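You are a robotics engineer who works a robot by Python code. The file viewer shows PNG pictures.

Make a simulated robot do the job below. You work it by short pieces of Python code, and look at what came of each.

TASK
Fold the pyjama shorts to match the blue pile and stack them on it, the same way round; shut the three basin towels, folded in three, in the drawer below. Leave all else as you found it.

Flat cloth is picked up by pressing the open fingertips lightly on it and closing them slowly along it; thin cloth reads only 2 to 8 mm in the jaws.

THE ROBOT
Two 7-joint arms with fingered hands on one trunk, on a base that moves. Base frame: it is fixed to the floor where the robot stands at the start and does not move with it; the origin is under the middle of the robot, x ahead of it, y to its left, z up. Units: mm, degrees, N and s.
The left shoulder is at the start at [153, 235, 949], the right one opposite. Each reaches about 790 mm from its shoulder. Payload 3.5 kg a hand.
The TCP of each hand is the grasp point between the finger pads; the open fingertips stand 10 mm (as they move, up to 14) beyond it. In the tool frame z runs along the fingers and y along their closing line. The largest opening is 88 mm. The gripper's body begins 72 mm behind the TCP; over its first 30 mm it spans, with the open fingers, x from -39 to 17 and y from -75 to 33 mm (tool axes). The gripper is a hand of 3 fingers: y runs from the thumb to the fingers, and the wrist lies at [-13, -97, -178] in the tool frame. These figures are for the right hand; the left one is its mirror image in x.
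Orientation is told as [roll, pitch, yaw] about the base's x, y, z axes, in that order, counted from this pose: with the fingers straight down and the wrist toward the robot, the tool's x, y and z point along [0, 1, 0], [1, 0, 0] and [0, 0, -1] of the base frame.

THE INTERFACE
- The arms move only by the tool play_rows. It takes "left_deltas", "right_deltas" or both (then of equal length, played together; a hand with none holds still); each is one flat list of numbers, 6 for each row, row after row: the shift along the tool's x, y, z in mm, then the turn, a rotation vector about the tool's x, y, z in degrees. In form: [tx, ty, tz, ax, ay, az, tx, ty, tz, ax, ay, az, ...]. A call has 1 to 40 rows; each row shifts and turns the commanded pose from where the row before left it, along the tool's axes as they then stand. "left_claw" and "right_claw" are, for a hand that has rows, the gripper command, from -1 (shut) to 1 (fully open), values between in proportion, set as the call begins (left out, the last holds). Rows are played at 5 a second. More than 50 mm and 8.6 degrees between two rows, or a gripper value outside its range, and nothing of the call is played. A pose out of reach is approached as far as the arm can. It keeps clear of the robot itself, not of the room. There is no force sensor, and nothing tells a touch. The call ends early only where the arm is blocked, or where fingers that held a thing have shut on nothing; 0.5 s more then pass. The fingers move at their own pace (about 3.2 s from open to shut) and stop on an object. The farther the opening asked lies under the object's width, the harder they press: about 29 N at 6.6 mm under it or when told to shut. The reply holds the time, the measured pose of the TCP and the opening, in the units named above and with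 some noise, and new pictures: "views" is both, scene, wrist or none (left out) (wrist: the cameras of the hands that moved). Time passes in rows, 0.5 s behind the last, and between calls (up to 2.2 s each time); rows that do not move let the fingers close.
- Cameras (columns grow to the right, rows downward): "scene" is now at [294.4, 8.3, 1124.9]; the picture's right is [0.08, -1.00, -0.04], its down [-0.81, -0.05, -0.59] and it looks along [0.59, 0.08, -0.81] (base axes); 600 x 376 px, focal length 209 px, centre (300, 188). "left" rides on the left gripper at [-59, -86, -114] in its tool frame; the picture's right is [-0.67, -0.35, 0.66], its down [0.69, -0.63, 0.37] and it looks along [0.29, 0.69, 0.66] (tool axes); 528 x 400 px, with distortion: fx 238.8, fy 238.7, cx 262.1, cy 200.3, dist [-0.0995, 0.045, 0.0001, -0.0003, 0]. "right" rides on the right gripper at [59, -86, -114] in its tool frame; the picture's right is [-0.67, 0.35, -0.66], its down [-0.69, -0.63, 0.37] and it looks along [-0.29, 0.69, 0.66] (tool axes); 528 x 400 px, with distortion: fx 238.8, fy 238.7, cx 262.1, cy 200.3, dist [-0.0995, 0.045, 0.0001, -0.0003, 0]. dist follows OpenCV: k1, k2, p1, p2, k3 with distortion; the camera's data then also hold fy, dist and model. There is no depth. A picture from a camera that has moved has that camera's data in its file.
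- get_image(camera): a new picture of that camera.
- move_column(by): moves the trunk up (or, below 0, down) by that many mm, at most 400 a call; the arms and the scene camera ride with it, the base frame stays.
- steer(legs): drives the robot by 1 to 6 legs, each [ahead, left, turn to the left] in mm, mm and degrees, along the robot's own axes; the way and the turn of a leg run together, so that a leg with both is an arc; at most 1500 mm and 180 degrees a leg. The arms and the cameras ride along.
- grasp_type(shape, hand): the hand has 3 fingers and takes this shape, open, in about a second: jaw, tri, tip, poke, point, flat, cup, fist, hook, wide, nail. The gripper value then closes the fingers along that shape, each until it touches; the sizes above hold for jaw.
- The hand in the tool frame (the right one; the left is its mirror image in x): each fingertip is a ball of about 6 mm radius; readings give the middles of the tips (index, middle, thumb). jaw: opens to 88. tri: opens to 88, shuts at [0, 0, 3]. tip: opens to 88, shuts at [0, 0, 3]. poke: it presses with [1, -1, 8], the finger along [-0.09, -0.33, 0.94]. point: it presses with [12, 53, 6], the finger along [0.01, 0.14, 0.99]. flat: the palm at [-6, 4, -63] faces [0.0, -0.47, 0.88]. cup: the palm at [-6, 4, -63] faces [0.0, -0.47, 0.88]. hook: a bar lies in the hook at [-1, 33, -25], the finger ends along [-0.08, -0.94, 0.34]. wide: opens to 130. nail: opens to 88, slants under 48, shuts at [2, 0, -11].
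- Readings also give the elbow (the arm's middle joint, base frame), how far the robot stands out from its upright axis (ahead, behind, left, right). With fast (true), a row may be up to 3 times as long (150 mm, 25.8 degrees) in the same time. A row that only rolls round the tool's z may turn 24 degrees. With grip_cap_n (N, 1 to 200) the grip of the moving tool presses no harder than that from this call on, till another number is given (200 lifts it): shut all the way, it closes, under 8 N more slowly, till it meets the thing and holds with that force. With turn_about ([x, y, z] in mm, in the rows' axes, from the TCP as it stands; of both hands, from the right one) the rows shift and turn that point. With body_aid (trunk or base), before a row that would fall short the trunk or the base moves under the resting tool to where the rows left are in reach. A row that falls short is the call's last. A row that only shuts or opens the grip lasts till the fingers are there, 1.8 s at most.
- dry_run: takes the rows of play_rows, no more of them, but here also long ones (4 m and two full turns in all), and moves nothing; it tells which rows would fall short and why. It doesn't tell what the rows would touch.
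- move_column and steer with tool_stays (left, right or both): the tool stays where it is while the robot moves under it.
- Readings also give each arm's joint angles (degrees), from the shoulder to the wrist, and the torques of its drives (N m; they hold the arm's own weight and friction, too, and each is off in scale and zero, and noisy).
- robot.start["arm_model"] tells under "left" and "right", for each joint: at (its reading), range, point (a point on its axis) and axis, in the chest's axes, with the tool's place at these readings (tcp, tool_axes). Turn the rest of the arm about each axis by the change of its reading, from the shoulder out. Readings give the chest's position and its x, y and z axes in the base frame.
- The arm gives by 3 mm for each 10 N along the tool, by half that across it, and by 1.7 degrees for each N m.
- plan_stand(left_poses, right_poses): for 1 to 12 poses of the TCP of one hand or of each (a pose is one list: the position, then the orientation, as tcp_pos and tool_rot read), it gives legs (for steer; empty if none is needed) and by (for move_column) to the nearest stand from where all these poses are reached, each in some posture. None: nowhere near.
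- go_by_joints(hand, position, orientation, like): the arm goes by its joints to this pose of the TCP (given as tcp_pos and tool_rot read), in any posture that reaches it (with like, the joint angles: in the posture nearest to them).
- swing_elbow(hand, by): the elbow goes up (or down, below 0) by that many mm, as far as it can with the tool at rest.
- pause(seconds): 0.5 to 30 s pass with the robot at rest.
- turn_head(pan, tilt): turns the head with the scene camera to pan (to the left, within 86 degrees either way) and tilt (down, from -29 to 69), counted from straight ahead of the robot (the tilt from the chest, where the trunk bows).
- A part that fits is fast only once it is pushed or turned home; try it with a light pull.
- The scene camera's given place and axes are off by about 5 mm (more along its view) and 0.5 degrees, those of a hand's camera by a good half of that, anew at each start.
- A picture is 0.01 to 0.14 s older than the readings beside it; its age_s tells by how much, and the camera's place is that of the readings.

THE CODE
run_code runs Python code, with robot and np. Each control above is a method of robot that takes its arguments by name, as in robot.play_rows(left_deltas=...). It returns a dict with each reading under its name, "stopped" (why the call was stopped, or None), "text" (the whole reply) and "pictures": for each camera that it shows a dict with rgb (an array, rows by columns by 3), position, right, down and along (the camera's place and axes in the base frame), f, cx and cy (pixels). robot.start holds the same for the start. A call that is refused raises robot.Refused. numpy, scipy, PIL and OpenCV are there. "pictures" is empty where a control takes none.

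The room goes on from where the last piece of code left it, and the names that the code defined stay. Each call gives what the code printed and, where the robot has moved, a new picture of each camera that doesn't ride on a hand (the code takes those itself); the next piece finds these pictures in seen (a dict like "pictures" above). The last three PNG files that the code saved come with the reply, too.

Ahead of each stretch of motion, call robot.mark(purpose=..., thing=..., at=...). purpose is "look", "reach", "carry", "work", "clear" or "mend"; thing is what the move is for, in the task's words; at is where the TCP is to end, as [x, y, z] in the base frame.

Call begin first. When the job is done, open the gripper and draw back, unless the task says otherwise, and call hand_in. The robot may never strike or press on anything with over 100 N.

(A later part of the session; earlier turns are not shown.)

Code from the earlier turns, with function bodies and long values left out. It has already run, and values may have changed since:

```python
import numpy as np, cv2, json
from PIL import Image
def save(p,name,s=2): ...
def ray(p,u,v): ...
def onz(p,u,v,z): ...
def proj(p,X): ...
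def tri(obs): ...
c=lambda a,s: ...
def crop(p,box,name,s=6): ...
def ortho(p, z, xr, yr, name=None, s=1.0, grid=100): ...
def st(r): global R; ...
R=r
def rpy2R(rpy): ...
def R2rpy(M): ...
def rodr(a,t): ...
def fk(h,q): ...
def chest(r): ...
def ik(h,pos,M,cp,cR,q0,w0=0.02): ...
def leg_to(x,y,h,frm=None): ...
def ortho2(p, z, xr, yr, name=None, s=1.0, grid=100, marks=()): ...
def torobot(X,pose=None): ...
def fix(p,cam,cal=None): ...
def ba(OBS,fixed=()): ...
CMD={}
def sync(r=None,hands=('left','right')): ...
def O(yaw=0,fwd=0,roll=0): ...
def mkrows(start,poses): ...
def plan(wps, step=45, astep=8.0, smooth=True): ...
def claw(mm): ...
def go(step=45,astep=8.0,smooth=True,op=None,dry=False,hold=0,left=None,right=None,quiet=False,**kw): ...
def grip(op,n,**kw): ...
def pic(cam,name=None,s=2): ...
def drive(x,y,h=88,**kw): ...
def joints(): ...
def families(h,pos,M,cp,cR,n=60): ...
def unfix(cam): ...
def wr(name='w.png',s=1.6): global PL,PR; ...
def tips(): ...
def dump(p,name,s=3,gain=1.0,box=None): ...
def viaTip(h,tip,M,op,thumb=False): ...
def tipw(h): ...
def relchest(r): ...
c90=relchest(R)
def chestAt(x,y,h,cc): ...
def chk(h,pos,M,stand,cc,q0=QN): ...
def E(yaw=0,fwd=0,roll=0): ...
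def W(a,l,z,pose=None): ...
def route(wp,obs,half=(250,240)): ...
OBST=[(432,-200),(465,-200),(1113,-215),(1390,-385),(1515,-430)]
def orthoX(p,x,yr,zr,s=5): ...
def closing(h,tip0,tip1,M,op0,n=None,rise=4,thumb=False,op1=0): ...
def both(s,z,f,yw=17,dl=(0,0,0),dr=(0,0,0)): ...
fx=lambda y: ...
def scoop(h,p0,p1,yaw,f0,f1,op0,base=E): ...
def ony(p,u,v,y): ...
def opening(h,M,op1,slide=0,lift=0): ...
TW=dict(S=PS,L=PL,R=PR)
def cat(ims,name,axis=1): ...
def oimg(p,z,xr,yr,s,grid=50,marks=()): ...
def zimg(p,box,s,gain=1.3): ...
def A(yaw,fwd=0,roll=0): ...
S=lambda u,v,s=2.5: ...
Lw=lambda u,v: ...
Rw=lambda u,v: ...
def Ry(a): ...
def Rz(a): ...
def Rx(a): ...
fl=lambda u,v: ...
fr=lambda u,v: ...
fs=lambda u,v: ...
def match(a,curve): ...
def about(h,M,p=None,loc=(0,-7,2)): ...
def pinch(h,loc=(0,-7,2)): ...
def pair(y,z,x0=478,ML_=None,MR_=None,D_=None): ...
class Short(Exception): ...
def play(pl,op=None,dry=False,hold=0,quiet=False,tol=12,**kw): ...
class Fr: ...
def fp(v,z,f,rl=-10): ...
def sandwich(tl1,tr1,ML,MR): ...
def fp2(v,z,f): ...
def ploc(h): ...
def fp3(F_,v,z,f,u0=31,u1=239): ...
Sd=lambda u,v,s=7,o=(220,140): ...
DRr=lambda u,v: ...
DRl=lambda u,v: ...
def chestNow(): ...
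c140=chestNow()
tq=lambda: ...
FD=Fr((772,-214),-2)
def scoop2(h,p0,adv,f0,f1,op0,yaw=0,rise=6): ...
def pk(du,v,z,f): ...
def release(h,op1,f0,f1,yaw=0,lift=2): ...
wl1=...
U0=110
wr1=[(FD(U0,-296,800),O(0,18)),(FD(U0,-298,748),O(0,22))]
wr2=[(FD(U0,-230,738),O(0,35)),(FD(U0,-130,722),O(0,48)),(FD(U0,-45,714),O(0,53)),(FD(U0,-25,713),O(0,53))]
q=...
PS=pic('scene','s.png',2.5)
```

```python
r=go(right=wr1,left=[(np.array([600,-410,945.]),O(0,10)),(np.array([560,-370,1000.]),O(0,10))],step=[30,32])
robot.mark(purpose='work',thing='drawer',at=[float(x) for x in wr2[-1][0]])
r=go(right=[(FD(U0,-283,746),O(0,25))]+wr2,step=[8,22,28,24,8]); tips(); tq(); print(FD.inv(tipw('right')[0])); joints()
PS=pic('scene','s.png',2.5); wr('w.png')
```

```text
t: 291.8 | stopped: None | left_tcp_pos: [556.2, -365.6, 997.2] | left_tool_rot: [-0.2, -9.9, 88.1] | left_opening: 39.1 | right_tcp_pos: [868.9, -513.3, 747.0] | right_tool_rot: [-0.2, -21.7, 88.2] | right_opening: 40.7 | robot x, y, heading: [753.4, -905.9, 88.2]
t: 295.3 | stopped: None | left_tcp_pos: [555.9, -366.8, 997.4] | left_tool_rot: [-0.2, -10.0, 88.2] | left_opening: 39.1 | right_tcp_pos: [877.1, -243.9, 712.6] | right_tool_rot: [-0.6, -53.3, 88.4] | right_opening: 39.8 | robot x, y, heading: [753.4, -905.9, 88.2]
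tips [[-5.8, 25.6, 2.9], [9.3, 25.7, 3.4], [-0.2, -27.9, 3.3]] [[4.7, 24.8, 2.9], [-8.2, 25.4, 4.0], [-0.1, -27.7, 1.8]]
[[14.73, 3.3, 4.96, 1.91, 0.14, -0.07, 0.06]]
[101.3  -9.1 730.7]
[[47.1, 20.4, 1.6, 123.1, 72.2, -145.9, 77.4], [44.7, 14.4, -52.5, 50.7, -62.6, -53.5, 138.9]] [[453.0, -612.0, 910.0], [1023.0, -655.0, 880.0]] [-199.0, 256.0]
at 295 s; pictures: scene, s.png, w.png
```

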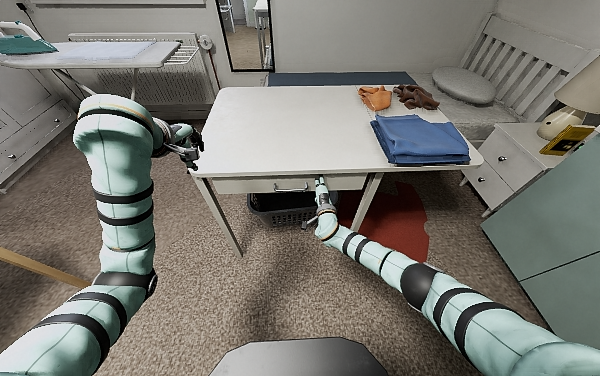

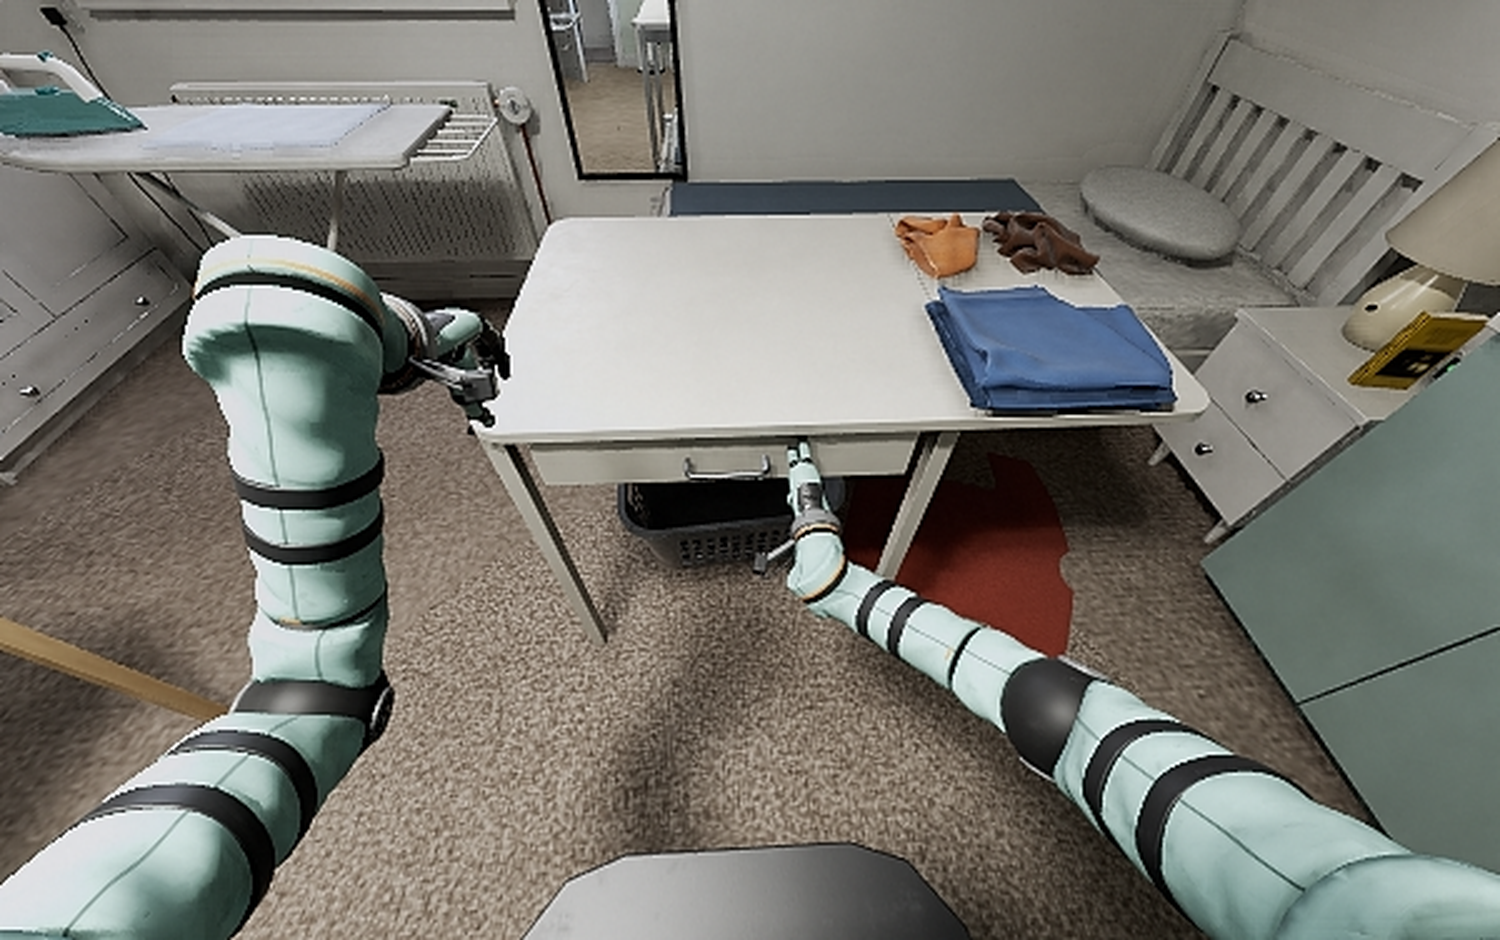

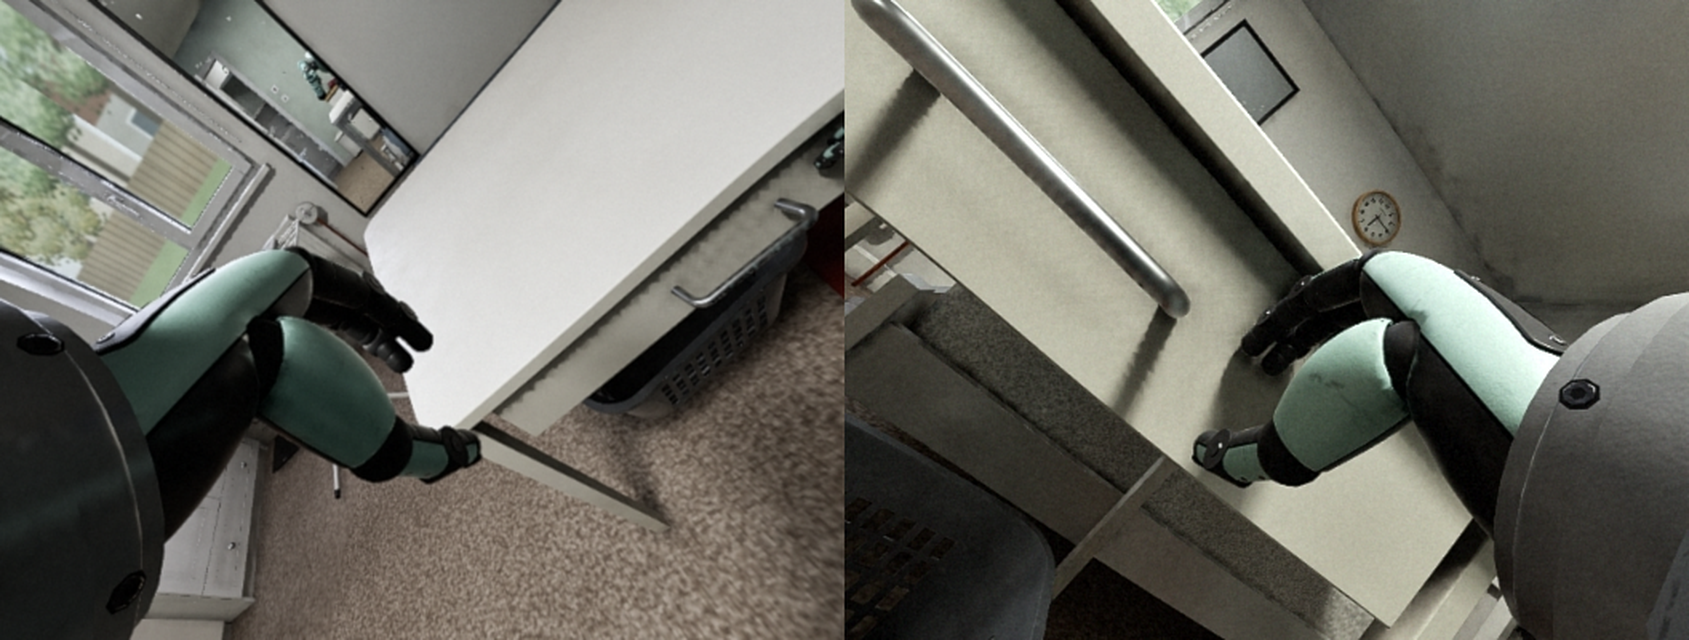

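```python
robot.mark(purpose='reach',thing='orange basin towel',at=[1200,160,830])
r=go(right=[(FD(U0,-62,738),O(0,48)),(FD(U0+5,-90,850),O(0,28)),(W(600,-150,975),O(0,8))],step=[30,45,45],op={'right':46}); joints()
print(OBST); legs=route([(900,-482,77)],OBST)
```

```text
t: 297.8 | stopped: None | left_tcp_pos: [556.3, -365.4, 996.7] | left_tool_rot: [-0.2, -9.9, 88.1] | left_opening: 39.1 | right_tcp_pos: [918.4, -307.2, 972.6] | right_tool_rot: [-0.2, -7.8, 87.9] | right_opening: 46.1 | robot x, y, heading: [753.4, -905.9, 88.2]
[[47.2, 20.3, 1.8, 123.5, 72.8, -146.7, 78.0], [57.4, 24.7, -16.0, 103.3, 59.9, -123.3, 76.3]] [[453.0, -611.0, 909.0], [1072.0, -596.0, 953.0]] [-199.0, 256.0]
[(432, -200), (465, -200), (1113, -215), (1390, -385), (1515, -430)]
legs [[440.0, -90.9, -11.2]] clear [250. 221.  58. 216. 348.] min x 507
at 298 s; pictures: scene
```

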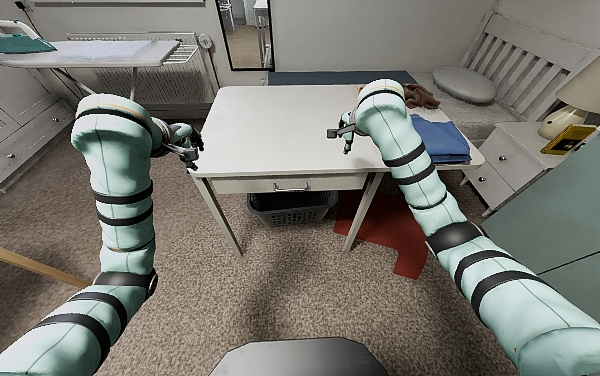

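```python
r=robot.steer(legs=legs); st(r); sync(r); joints()
PS=pic('scene','s.png',2.5); PR=pic('right','r.png',3); PL=pic('left')
```

```text
t: 301.2 | stopped: None | left_tcp_pos: [810.2, 83.8, 996.9] | left_tool_rot: [-0.2, -10.0, 77.2] | left_opening: 39.1 | right_tcp_pos: [1176.9, 72.1, 972.7] | right_tool_rot: [-0.2, -7.8, 76.9] | right_opening: 46.1 | robot x, y, heading: [899.7, -484.0, 76.8]
[[47.2, 20.3, 1.8, 123.6, 72.9, -146.8, 78.0], [57.4, 24.7, -16.0, 103.3, 59.9, -123.4, 76.3]] [[662.0, -138.0, 909.0], [1272.0, -241.0, 953.0]] [-199.0, 256.0]
at 301 s; pictures: scene, s.png, r.png
```

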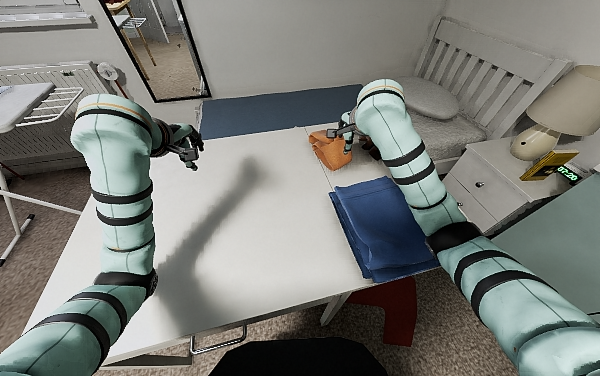

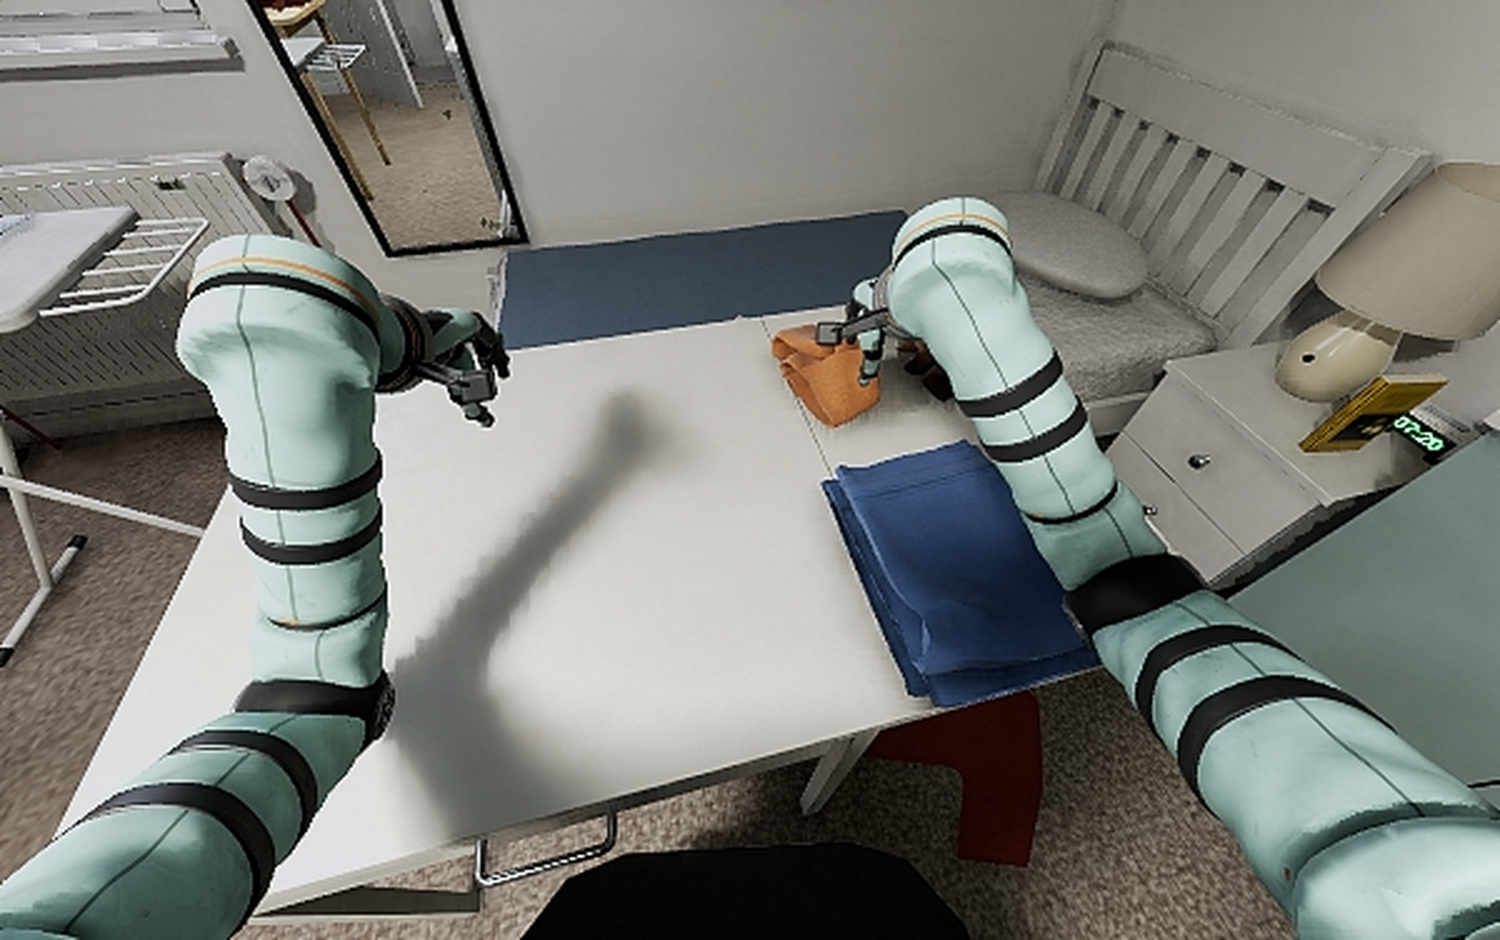

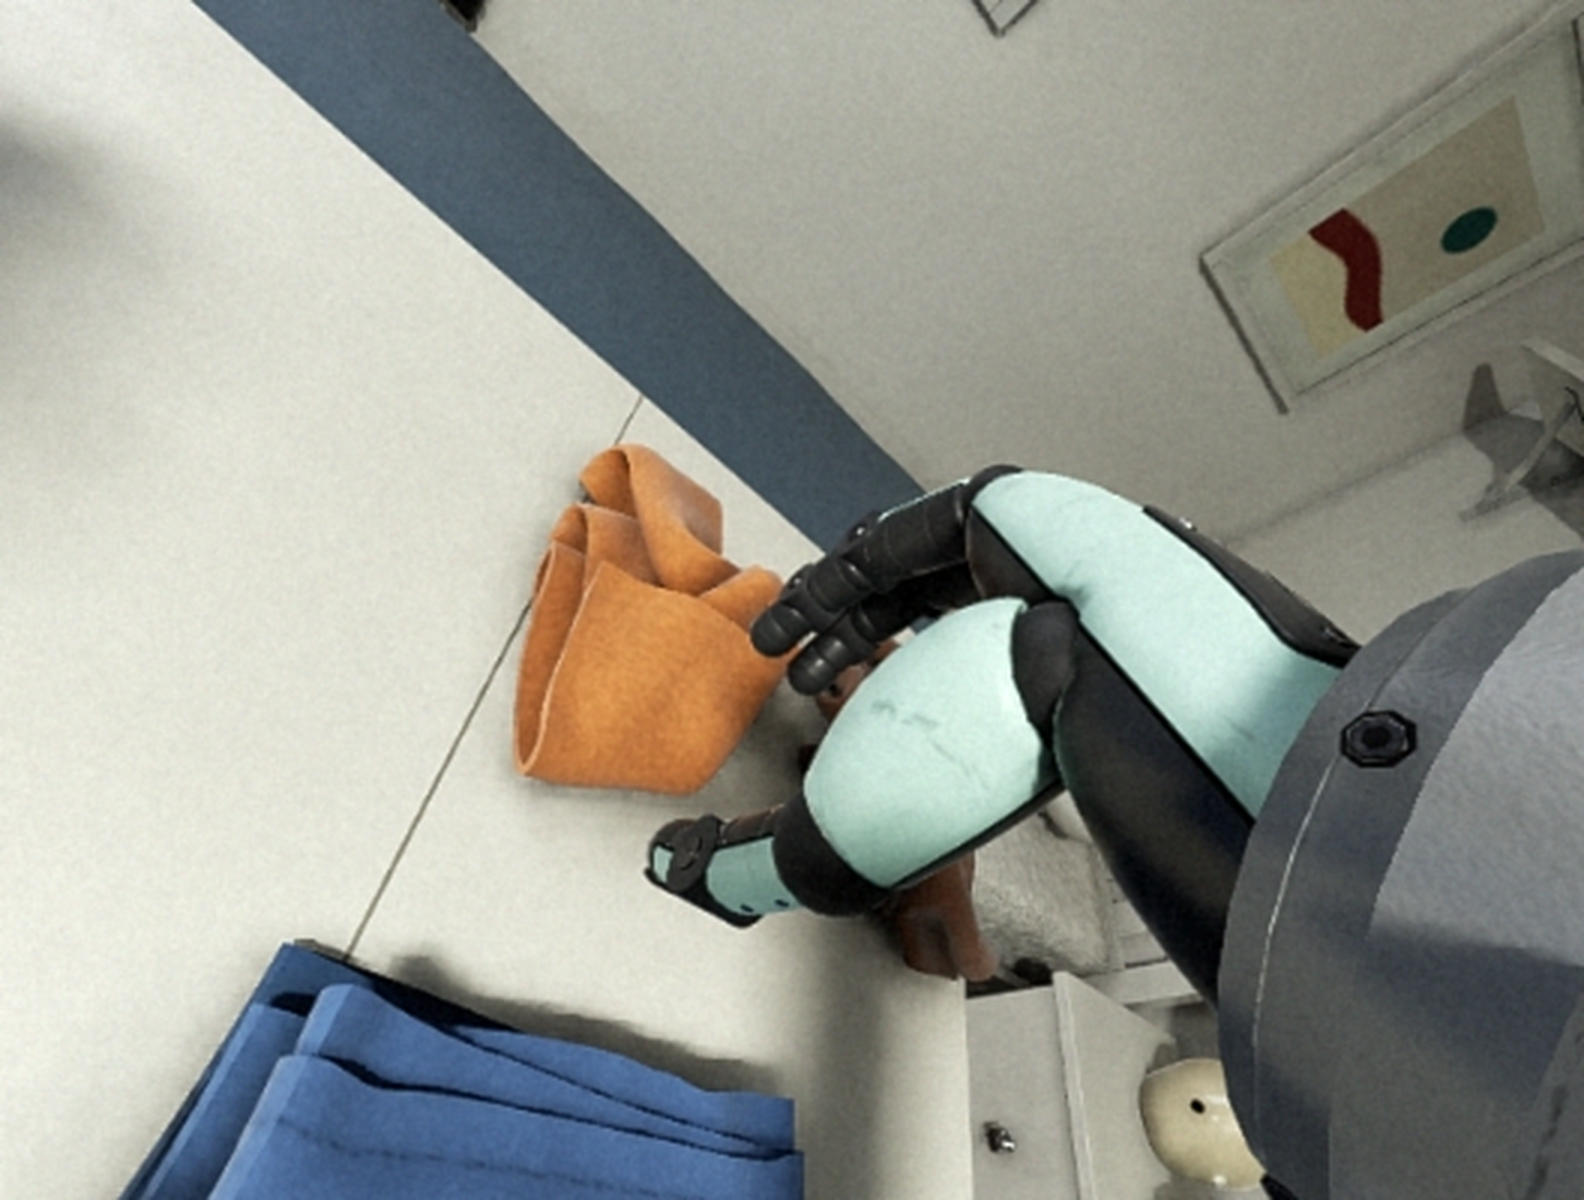

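```python
def zoom(p,ctr,half,s,g=1.0):
    u,v=[int(round(x)) for x in proj(p,np.array(ctr,float))]; H,Wd=p['rgb'].shape[:2]
    u0=min(max(u-half,0),Wd-2*half); v0=min(max(v-half,0),H-2*half)
    a=(255*(p['rgb'][v0:v0+2*half,u0:u0+2*half]/255.)**g).astype(np.uint8)
    return np.asarray(Image.fromarray(a).resize((int(2*half*s),)*2,Image.LANCZOS)),(u0,v0,s)
def zooms(lst,ctr,name='z.png',g=1.0,size=640):
    global ZZ
    out=[]; ZZ=[]
    for p,half in lst:
        a,o=zoom(p,ctr,half,size/(2*half),g); out.append(a); ZZ.append((p,o,size))
    Image.fromarray(np.hstack(out)).save(name)
def Z(u,v):
    k=int(u//ZZ[0][2]); p,(u0,v0,s),size=ZZ[k]; return (p,u0+c(u-k*size,s),v0+c(v,s))
zooms([(PL,50),(PS,32),(PR,64)],(1210,240,830))
```

```text
at 301 s; pictures: z.png
```

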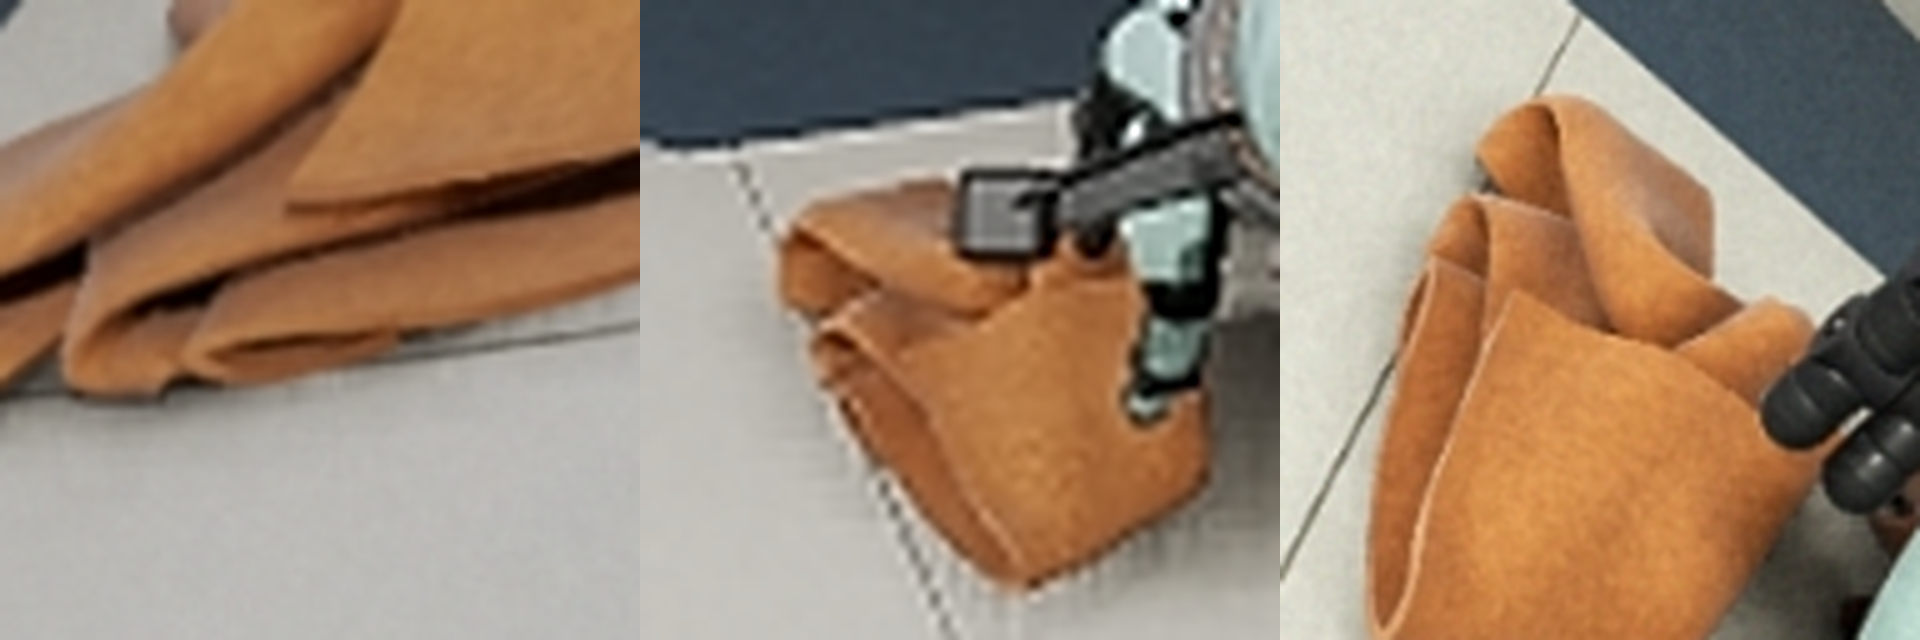

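```python
print(tri([Z(283,203),Z(895,355),Z(1513,291)]),tri([Z(283,203),Z(1513,291)]))
save(PL,'l.png',3)
def epi(obA,pB,ptsB):
    # closest approach of ray A with the polyline of rays in B
    best=None
    for (a,b) in zip(ptsB[:-1],ptsB[1:]):
        for t in np.linspace(0,1,30):
            X,e=tri([obA,(pB,a[1]*(1-t)+b[1]*t,a[2]*(1-t)+b[2]*t)])
            if best is None or e[0]<best[1]: best=(X,e[0])
    return best
e1=[Z(283,203),Z(400,190),Z(520,170),Z(639,148)]; e2=[Z(283,203),Z(340,120),Z(385,40),Z(405,0)]
for u,v in [(1490,345),(1470,405),(1440,470)]: print('edge1',epi(Z(u,v),PL,e1))
for u,v in [(1560,315),(1620,333),(1680,350)]: print('edge2',epi(Z(u,v),PL,e2))
print('under',tri([Z(188,355),Z(1432,262)]),tri([Z(85,250),Z(1480,197)]))
```

```text
(array([1178.6,  227. ,  834.5]), [0.4, 0.9, 1.0]) (array([1179.6,  227.6,  833.6]), [0.5, 0.5])
edge1 (array([1180.7,  208.8,  829.6]), 0.1)
edge1 (array([1183.4,  190.9,  825. ]), 0.1)
edge1 (array([1184.2,  173.8,  821. ]), 2.7)
edge2 (array([1196.9,  233.7,  829.8]), 0.0)
edge2 (array([1209.3,  224.9,  846.4]), 0.0)
edge2 (array([1236.4,  244.3,  833. ]), 2.8)
under (array([1160.2,  238.5,  814.3]), [1.2, 1.2]) (array([1157.1,  246.6,  846.2]), [6.5, 6.5])
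at 301 s; pictures: l.png
```

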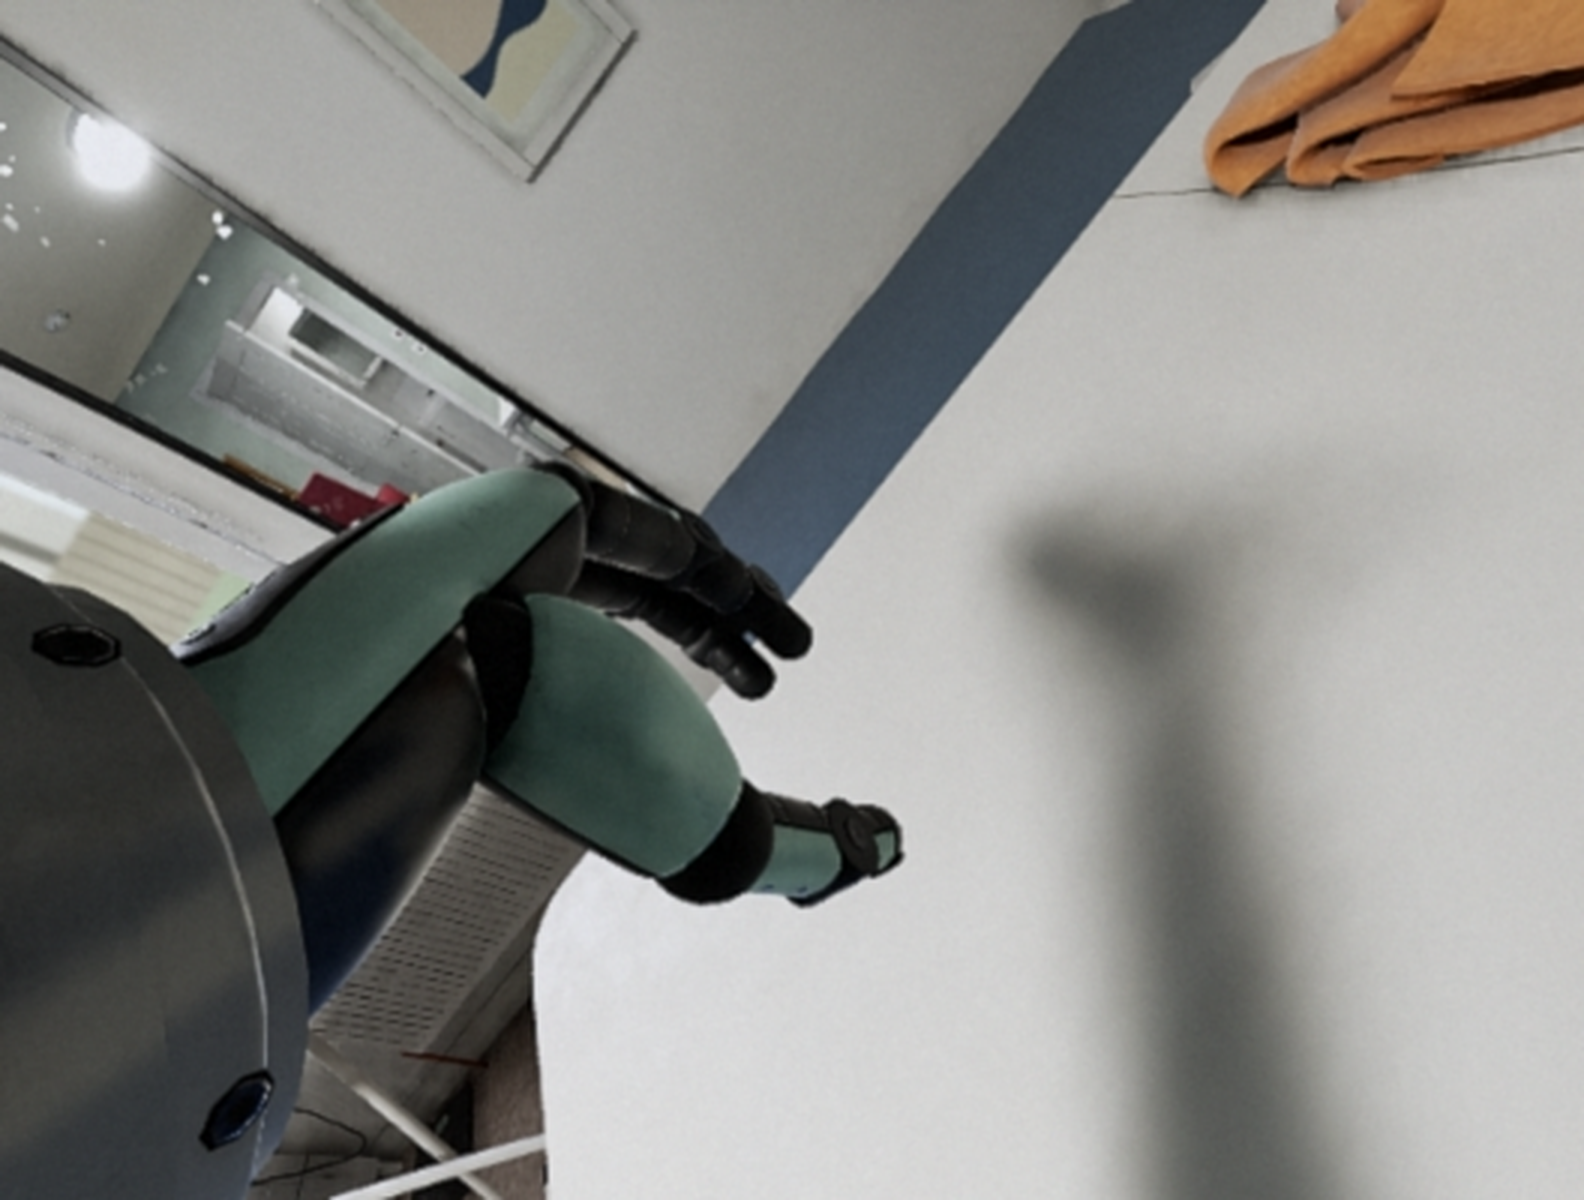

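```python
C=np.array([1201.3,211.7,830.]); MC=A(55.5,8)
stand=R['robot x, y, heading']
for cc in (c140,c90):
    chk('right',C,MC,stand,cc); chk('right',C,MC,stand,cc,np.array(R['right_joint angles']))
print(robot.dry_run(right_deltas=mkrows(CMD['right'],[(C+[0,0,50],MC),(C,MC)]))['text'])
```

```text
right [1201.  212.  830.] err 0 [ 86.  17. -72.  31.  57. -64.  86.] elb [1195. -171. 1055.] wr [1143.  105.  993.]
right [1201.  212.  830.] err 0 [ 78.  12. -37.  30.  30. -69.  77.] elb [1183. -178. 1027.] wr [1143.  105.  993.]
right [1201.  212.  830.] err 0 [ 89.  31. -66.  56.  60. -82.  96.] elb [1257. -158. 1013.] wr [1143.  105.  993.]
right [1201.  212.  830.] err 0 [ 77.  19. -30.  55.  35. -91.  82.] elb [1223. -167.  948.] wr [1143.  105.  993.]
every row is in reach
right fingertips at the last pose, as now bent (base frame): [[1213.0, 238.0, 832.0], [1225.0, 231.0, 831.0], [1184.0, 187.0, 825.0]]
at 301 s; pictures: scene
```

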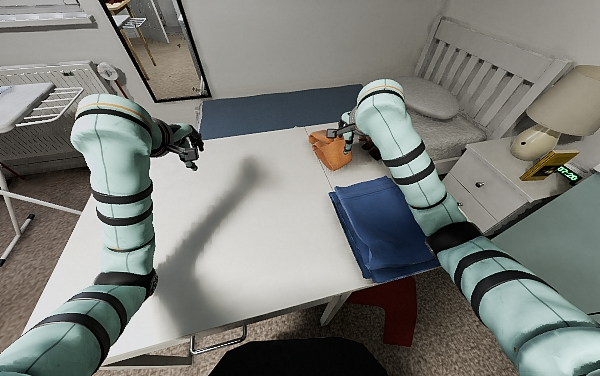

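```python
robot.mark(purpose='reach',thing='orange basin towel',at=[float(x) for x in C])
r=go(right=[(C+[-6,-25,75],A(60,8)),(C+[0,0,32],MC)],step=[40,22],op={'right':44}); joints(); print(tipw('right'))
PR=pic('right','r.png',3); PL=pic('left'); PS=pic('scene')
zooms([(PL,50),(PR,90)],(1200,215,835),size=800)
```

```text
t: 303.3 | stopped: None | left_tcp_pos: [809.9, 84.1, 996.5] | left_tool_rot: [-0.3, -9.9, 77.2] | left_opening: 39.1 | right_tcp_pos: [1201.3, 212.6, 862.2] | right_tool_rot: [-0.1, -8.0, 55.6] | right_opening: 44.2 | robot x, y, heading: [899.7, -484.0, 76.8]
[[47.2, 20.3, 1.8, 123.6, 72.9, -146.8, 78.1], [75.1, 14.3, -29.1, 43.2, 28.8, -80.6, 77.6]] [[662.0, -138.0, 909.0], [1200.0, -180.0, 1016.0]] [-199.0, 256.0]
[[1213.6  238.5  863.4]
 [1224.4  230.3  862.9]
 [1185.7  189.6  855.9]]
at 303 s; pictures: scene, r.png, z.png
```

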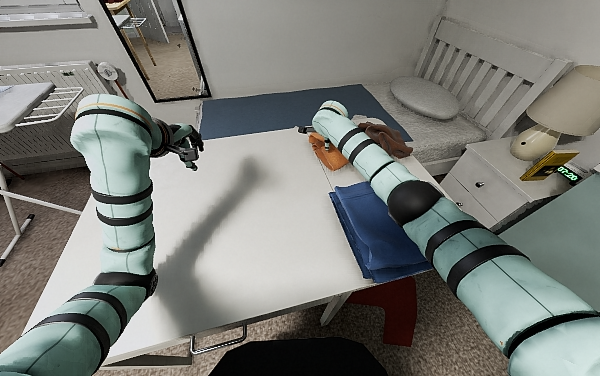

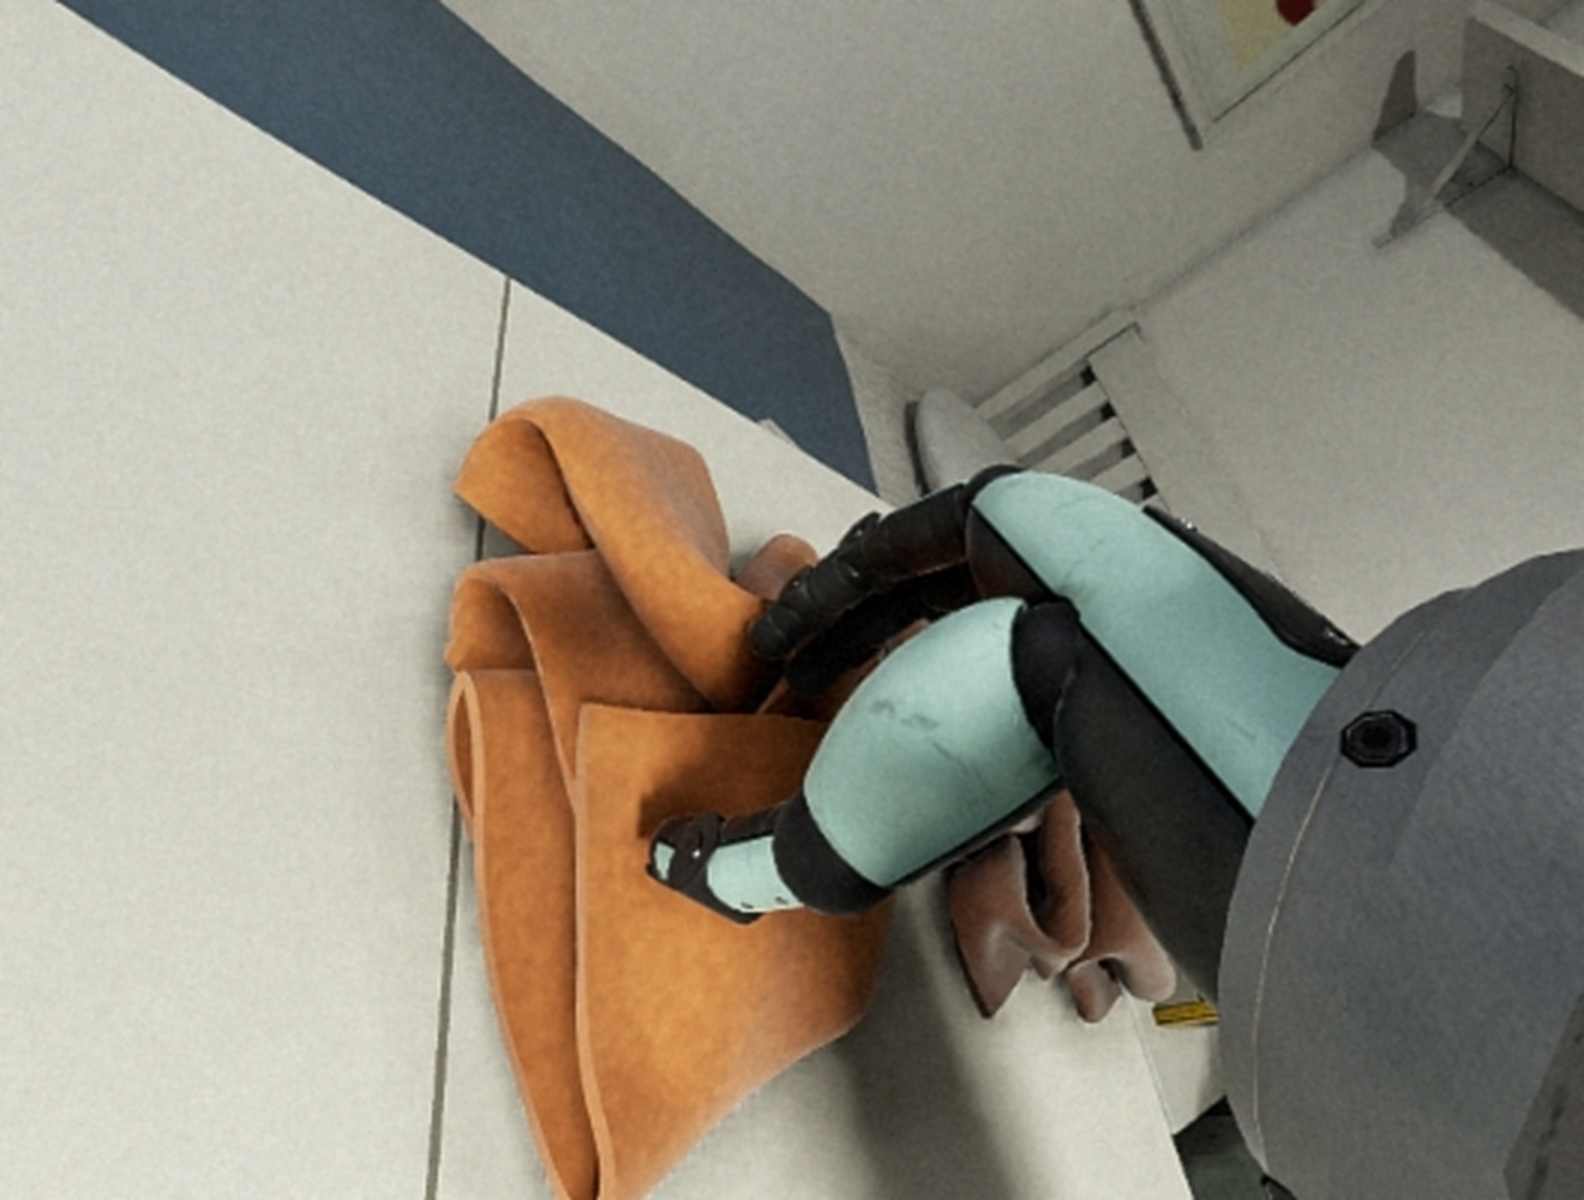

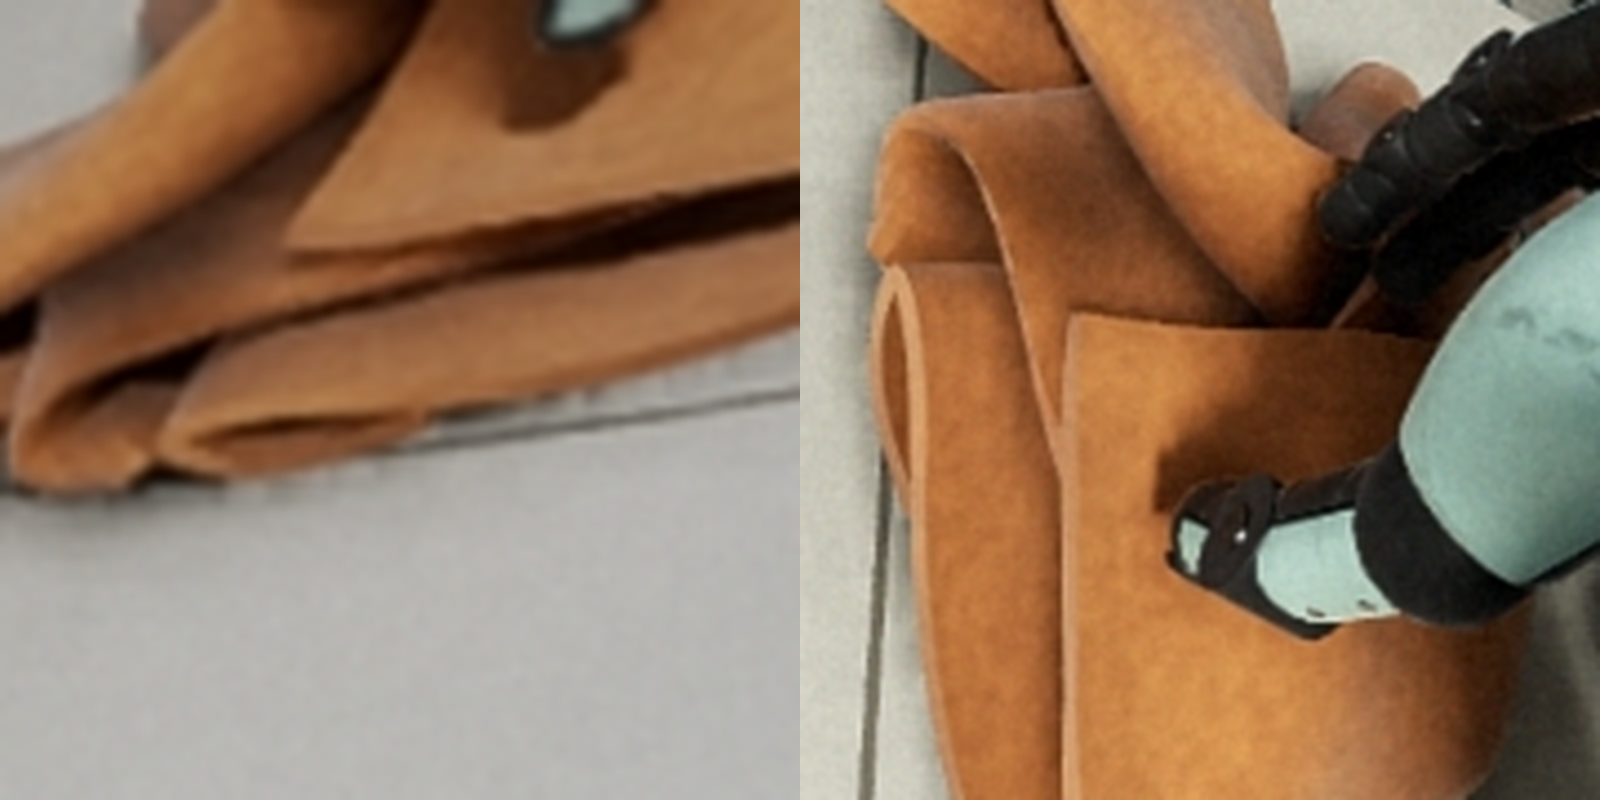

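```python
print(tri([Z(287,250),Z(1078,314)]))
e1=[Z(287,250),Z(450,235),Z(650,197),Z(799,170)]; e2=[Z(287,250),Z(350,150),Z(410,50),Z(440,0)]
for u,v in [(1078,400),(1078,500),(1078,600)]: print('edge1',epi(Z(u,v),PL,e1))
for u,v in [(1170,324),(1260,328),(1340,331),(1420,338)]: print('edge2',epi(Z(u,v),PL,e2))
e3=[Z(100,372),Z(230,325),Z(400,285),Z(520,255)]
for u,v in [(1000,235),(1025,330),(1048,400)]: print('edge3',epi(Z(u,v),PL,e3))
im=np.asarray(Image.open('z.png')).copy()
for P_ in [(1185.7,189.6,825),(1213.6,238.5,833),(1224.4,230.3,833),(1201,212,833)]:
    for k,(p_,(u0,v0,s),size) in enumerate(ZZ):
        u,v=proj(p_,np.array(P_,float)); cv2.circle(im,(int((u-u0+.5)*s+k*size),int((v-v0+.5)*s)),8,(0,0,255),2)
Image.fromarray(im).save('z2.png')
```

```text
(array([1178.7,  226.9,  834.6]), [0.1, 0.1])
edge1 (array([1180.1,  214.9,  831. ]), 0.1)
edge1 (array([1181.7,  201.1,  827.3]), 0.1)
edge1 (array([1181.9,  187.3,  825.9]), 0.1)
edge2 (array([1192.4,  226. ,  838.7]), 0.1)
edge2 (array([1206.3,  225.3,  844.1]), 0.0)
edge2 (array([1224.6,  230.4,  840.8]), 3.2)
edge2 (array([1224.9,  226. ,  849.1]), 10.1)
edge3 (array([1169.7,  241.4,  827.4]), 0.1)
edge3 (array([1174.6,  227.2,  825.9]), 0.1)
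edge3 (array([1181.4,  218.3,  820.6]), 0.0)
at 303 s; pictures: z2.png
```

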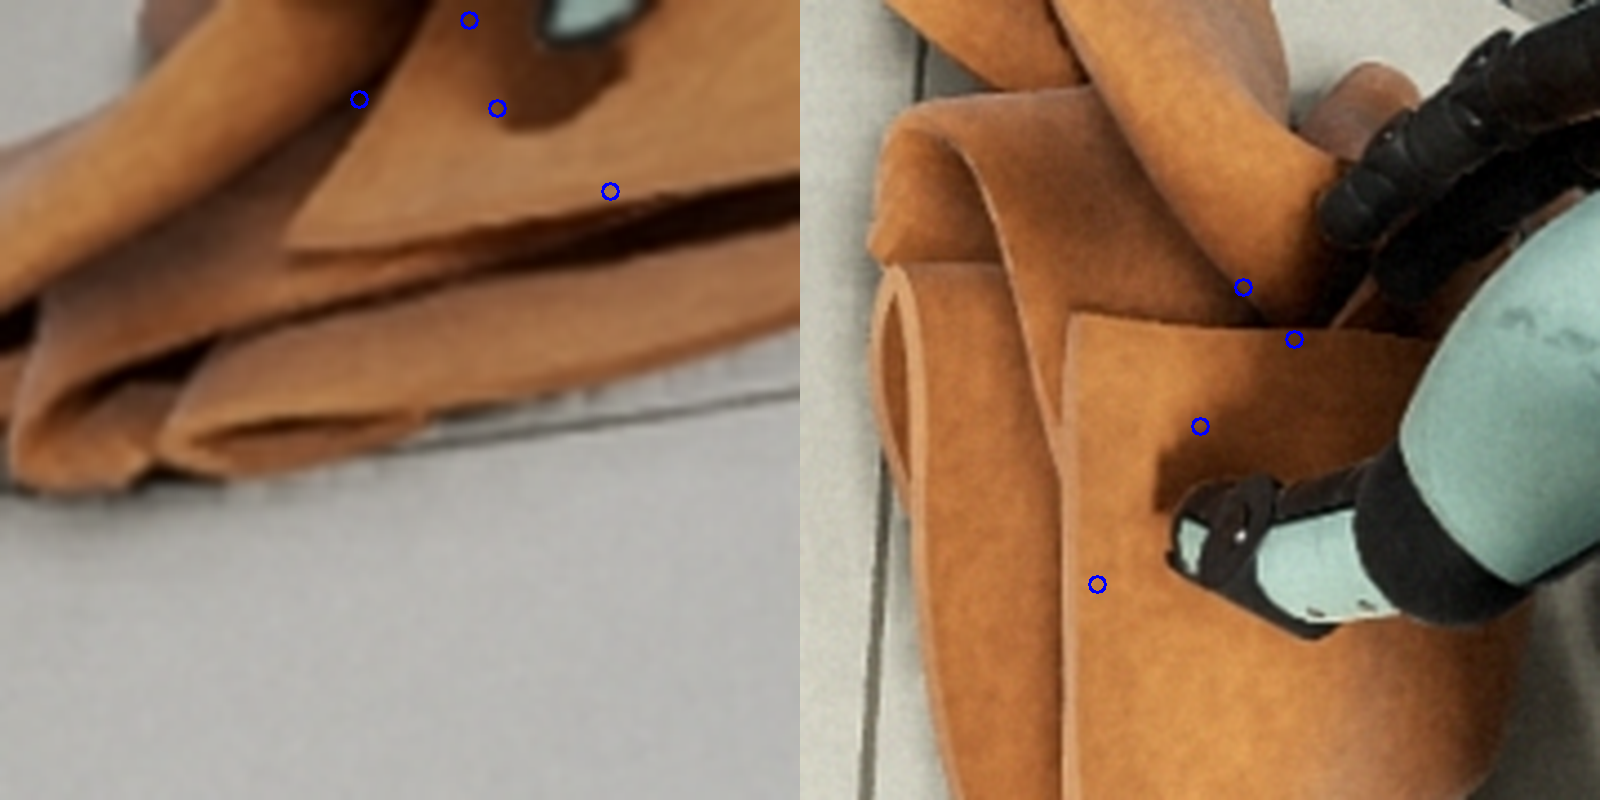

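```python
MC=A(62,6); n_=MC[:,1]*[1,1,0]; n_/=np.linalg.norm(n_)
C=np.array([1201,220.5,833.5])
r=go(right=[(C+[0,0,18],MC),(C,MC)],step=[8,7],op={'right':26},hold=1); print(tipw('right'))
PRa=pic('right'); PLa=pic('left')
r=play({'right':[(C-n_*d+[0,0,z],MC) for d,z in ((3,0),(6,0),(9,.5),(11,1.5),(11,3),(11,3))]},op={'right':0},hold=1); tips(); print(tipw('right'))
PRb=pic('right')
robot.mark(purpose='carry',thing='orange basin towel',at=[1000,0,1340])
p0=CMD['right'][0]
r=go(right=[(p0+[-4,-15,45],MC)],step=16); tips()
PR=pic('right'); PL=pic('left')
a=[zoom(p_,(1200,210,840),80,4)[0] for p_ in (PRa,PRb,PR)]; Image.fromarray(np.hstack(a)).save('z.png'); save(PL,'l.png',3)
```

```text
t: 305.6 | stopped: None | left_tcp_pos: [809.9, 84.0, 996.6] | left_tool_rot: [-0.3, -10.0, 77.2] | left_opening: 39.1 | right_tcp_pos: [1200.3, 220.6, 834.7] | right_tool_rot: [0.1, -5.9, 61.8] | right_opening: 18.5 | robot x, y, heading: [899.7, -484.0, 76.8]
[[1201.5  234.4  834. ]
 [1214.5  228.7  833.5]
 [1192.8  208.2  831.6]]
t: 307.3 | stopped: None | left_tcp_pos: [810.0, 84.0, 996.6] | left_tool_rot: [-0.2, -10.0, 77.2] | left_opening: 39.1 | right_tcp_pos: [1195.7, 210.1, 837.2] | right_tool_rot: [0.2, -5.9, 61.8] | right_opening: 2.2 | robot x, y, heading: [899.7, -484.0, 76.8]
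tips [[-5.8, 25.6, 2.9], [9.3, 25.7, 3.4], [-0.2, -27.9, 3.3]] [[5.0, 0.7, 0.5], [-12.3, 3.9, 2.2], [-0.5, 1.3, -1.8]]
[[1191.6  213.1  836.8]
 [1208.5  207.9  835.4]
 [1196.7  210.8  839.1]]
t: 309.1 | stopped: None | left_tcp_pos: [810.0, 84.0, 996.6] | left_tool_rot: [-0.2, -10.0, 77.2] | left_opening: 39.1 | right_tcp_pos: [1191.2, 195.8, 881.7] | right_tool_rot: [0.2, -5.9, 61.8] | right_opening: 0.0 | robot x, y, heading: [899.7, -484.0, 76.8]
tips [[-5.8, 25.6, 2.9], [9.3, 25.7, 3.4], [-0.2, -27.9, 3.3]] [[6.1, 3.1, 3.4], [-6.5, 4.7, 2.5], [2.0, 1.0, -1.0]]
at 309 s; pictures: scene, z.png, l.png
```

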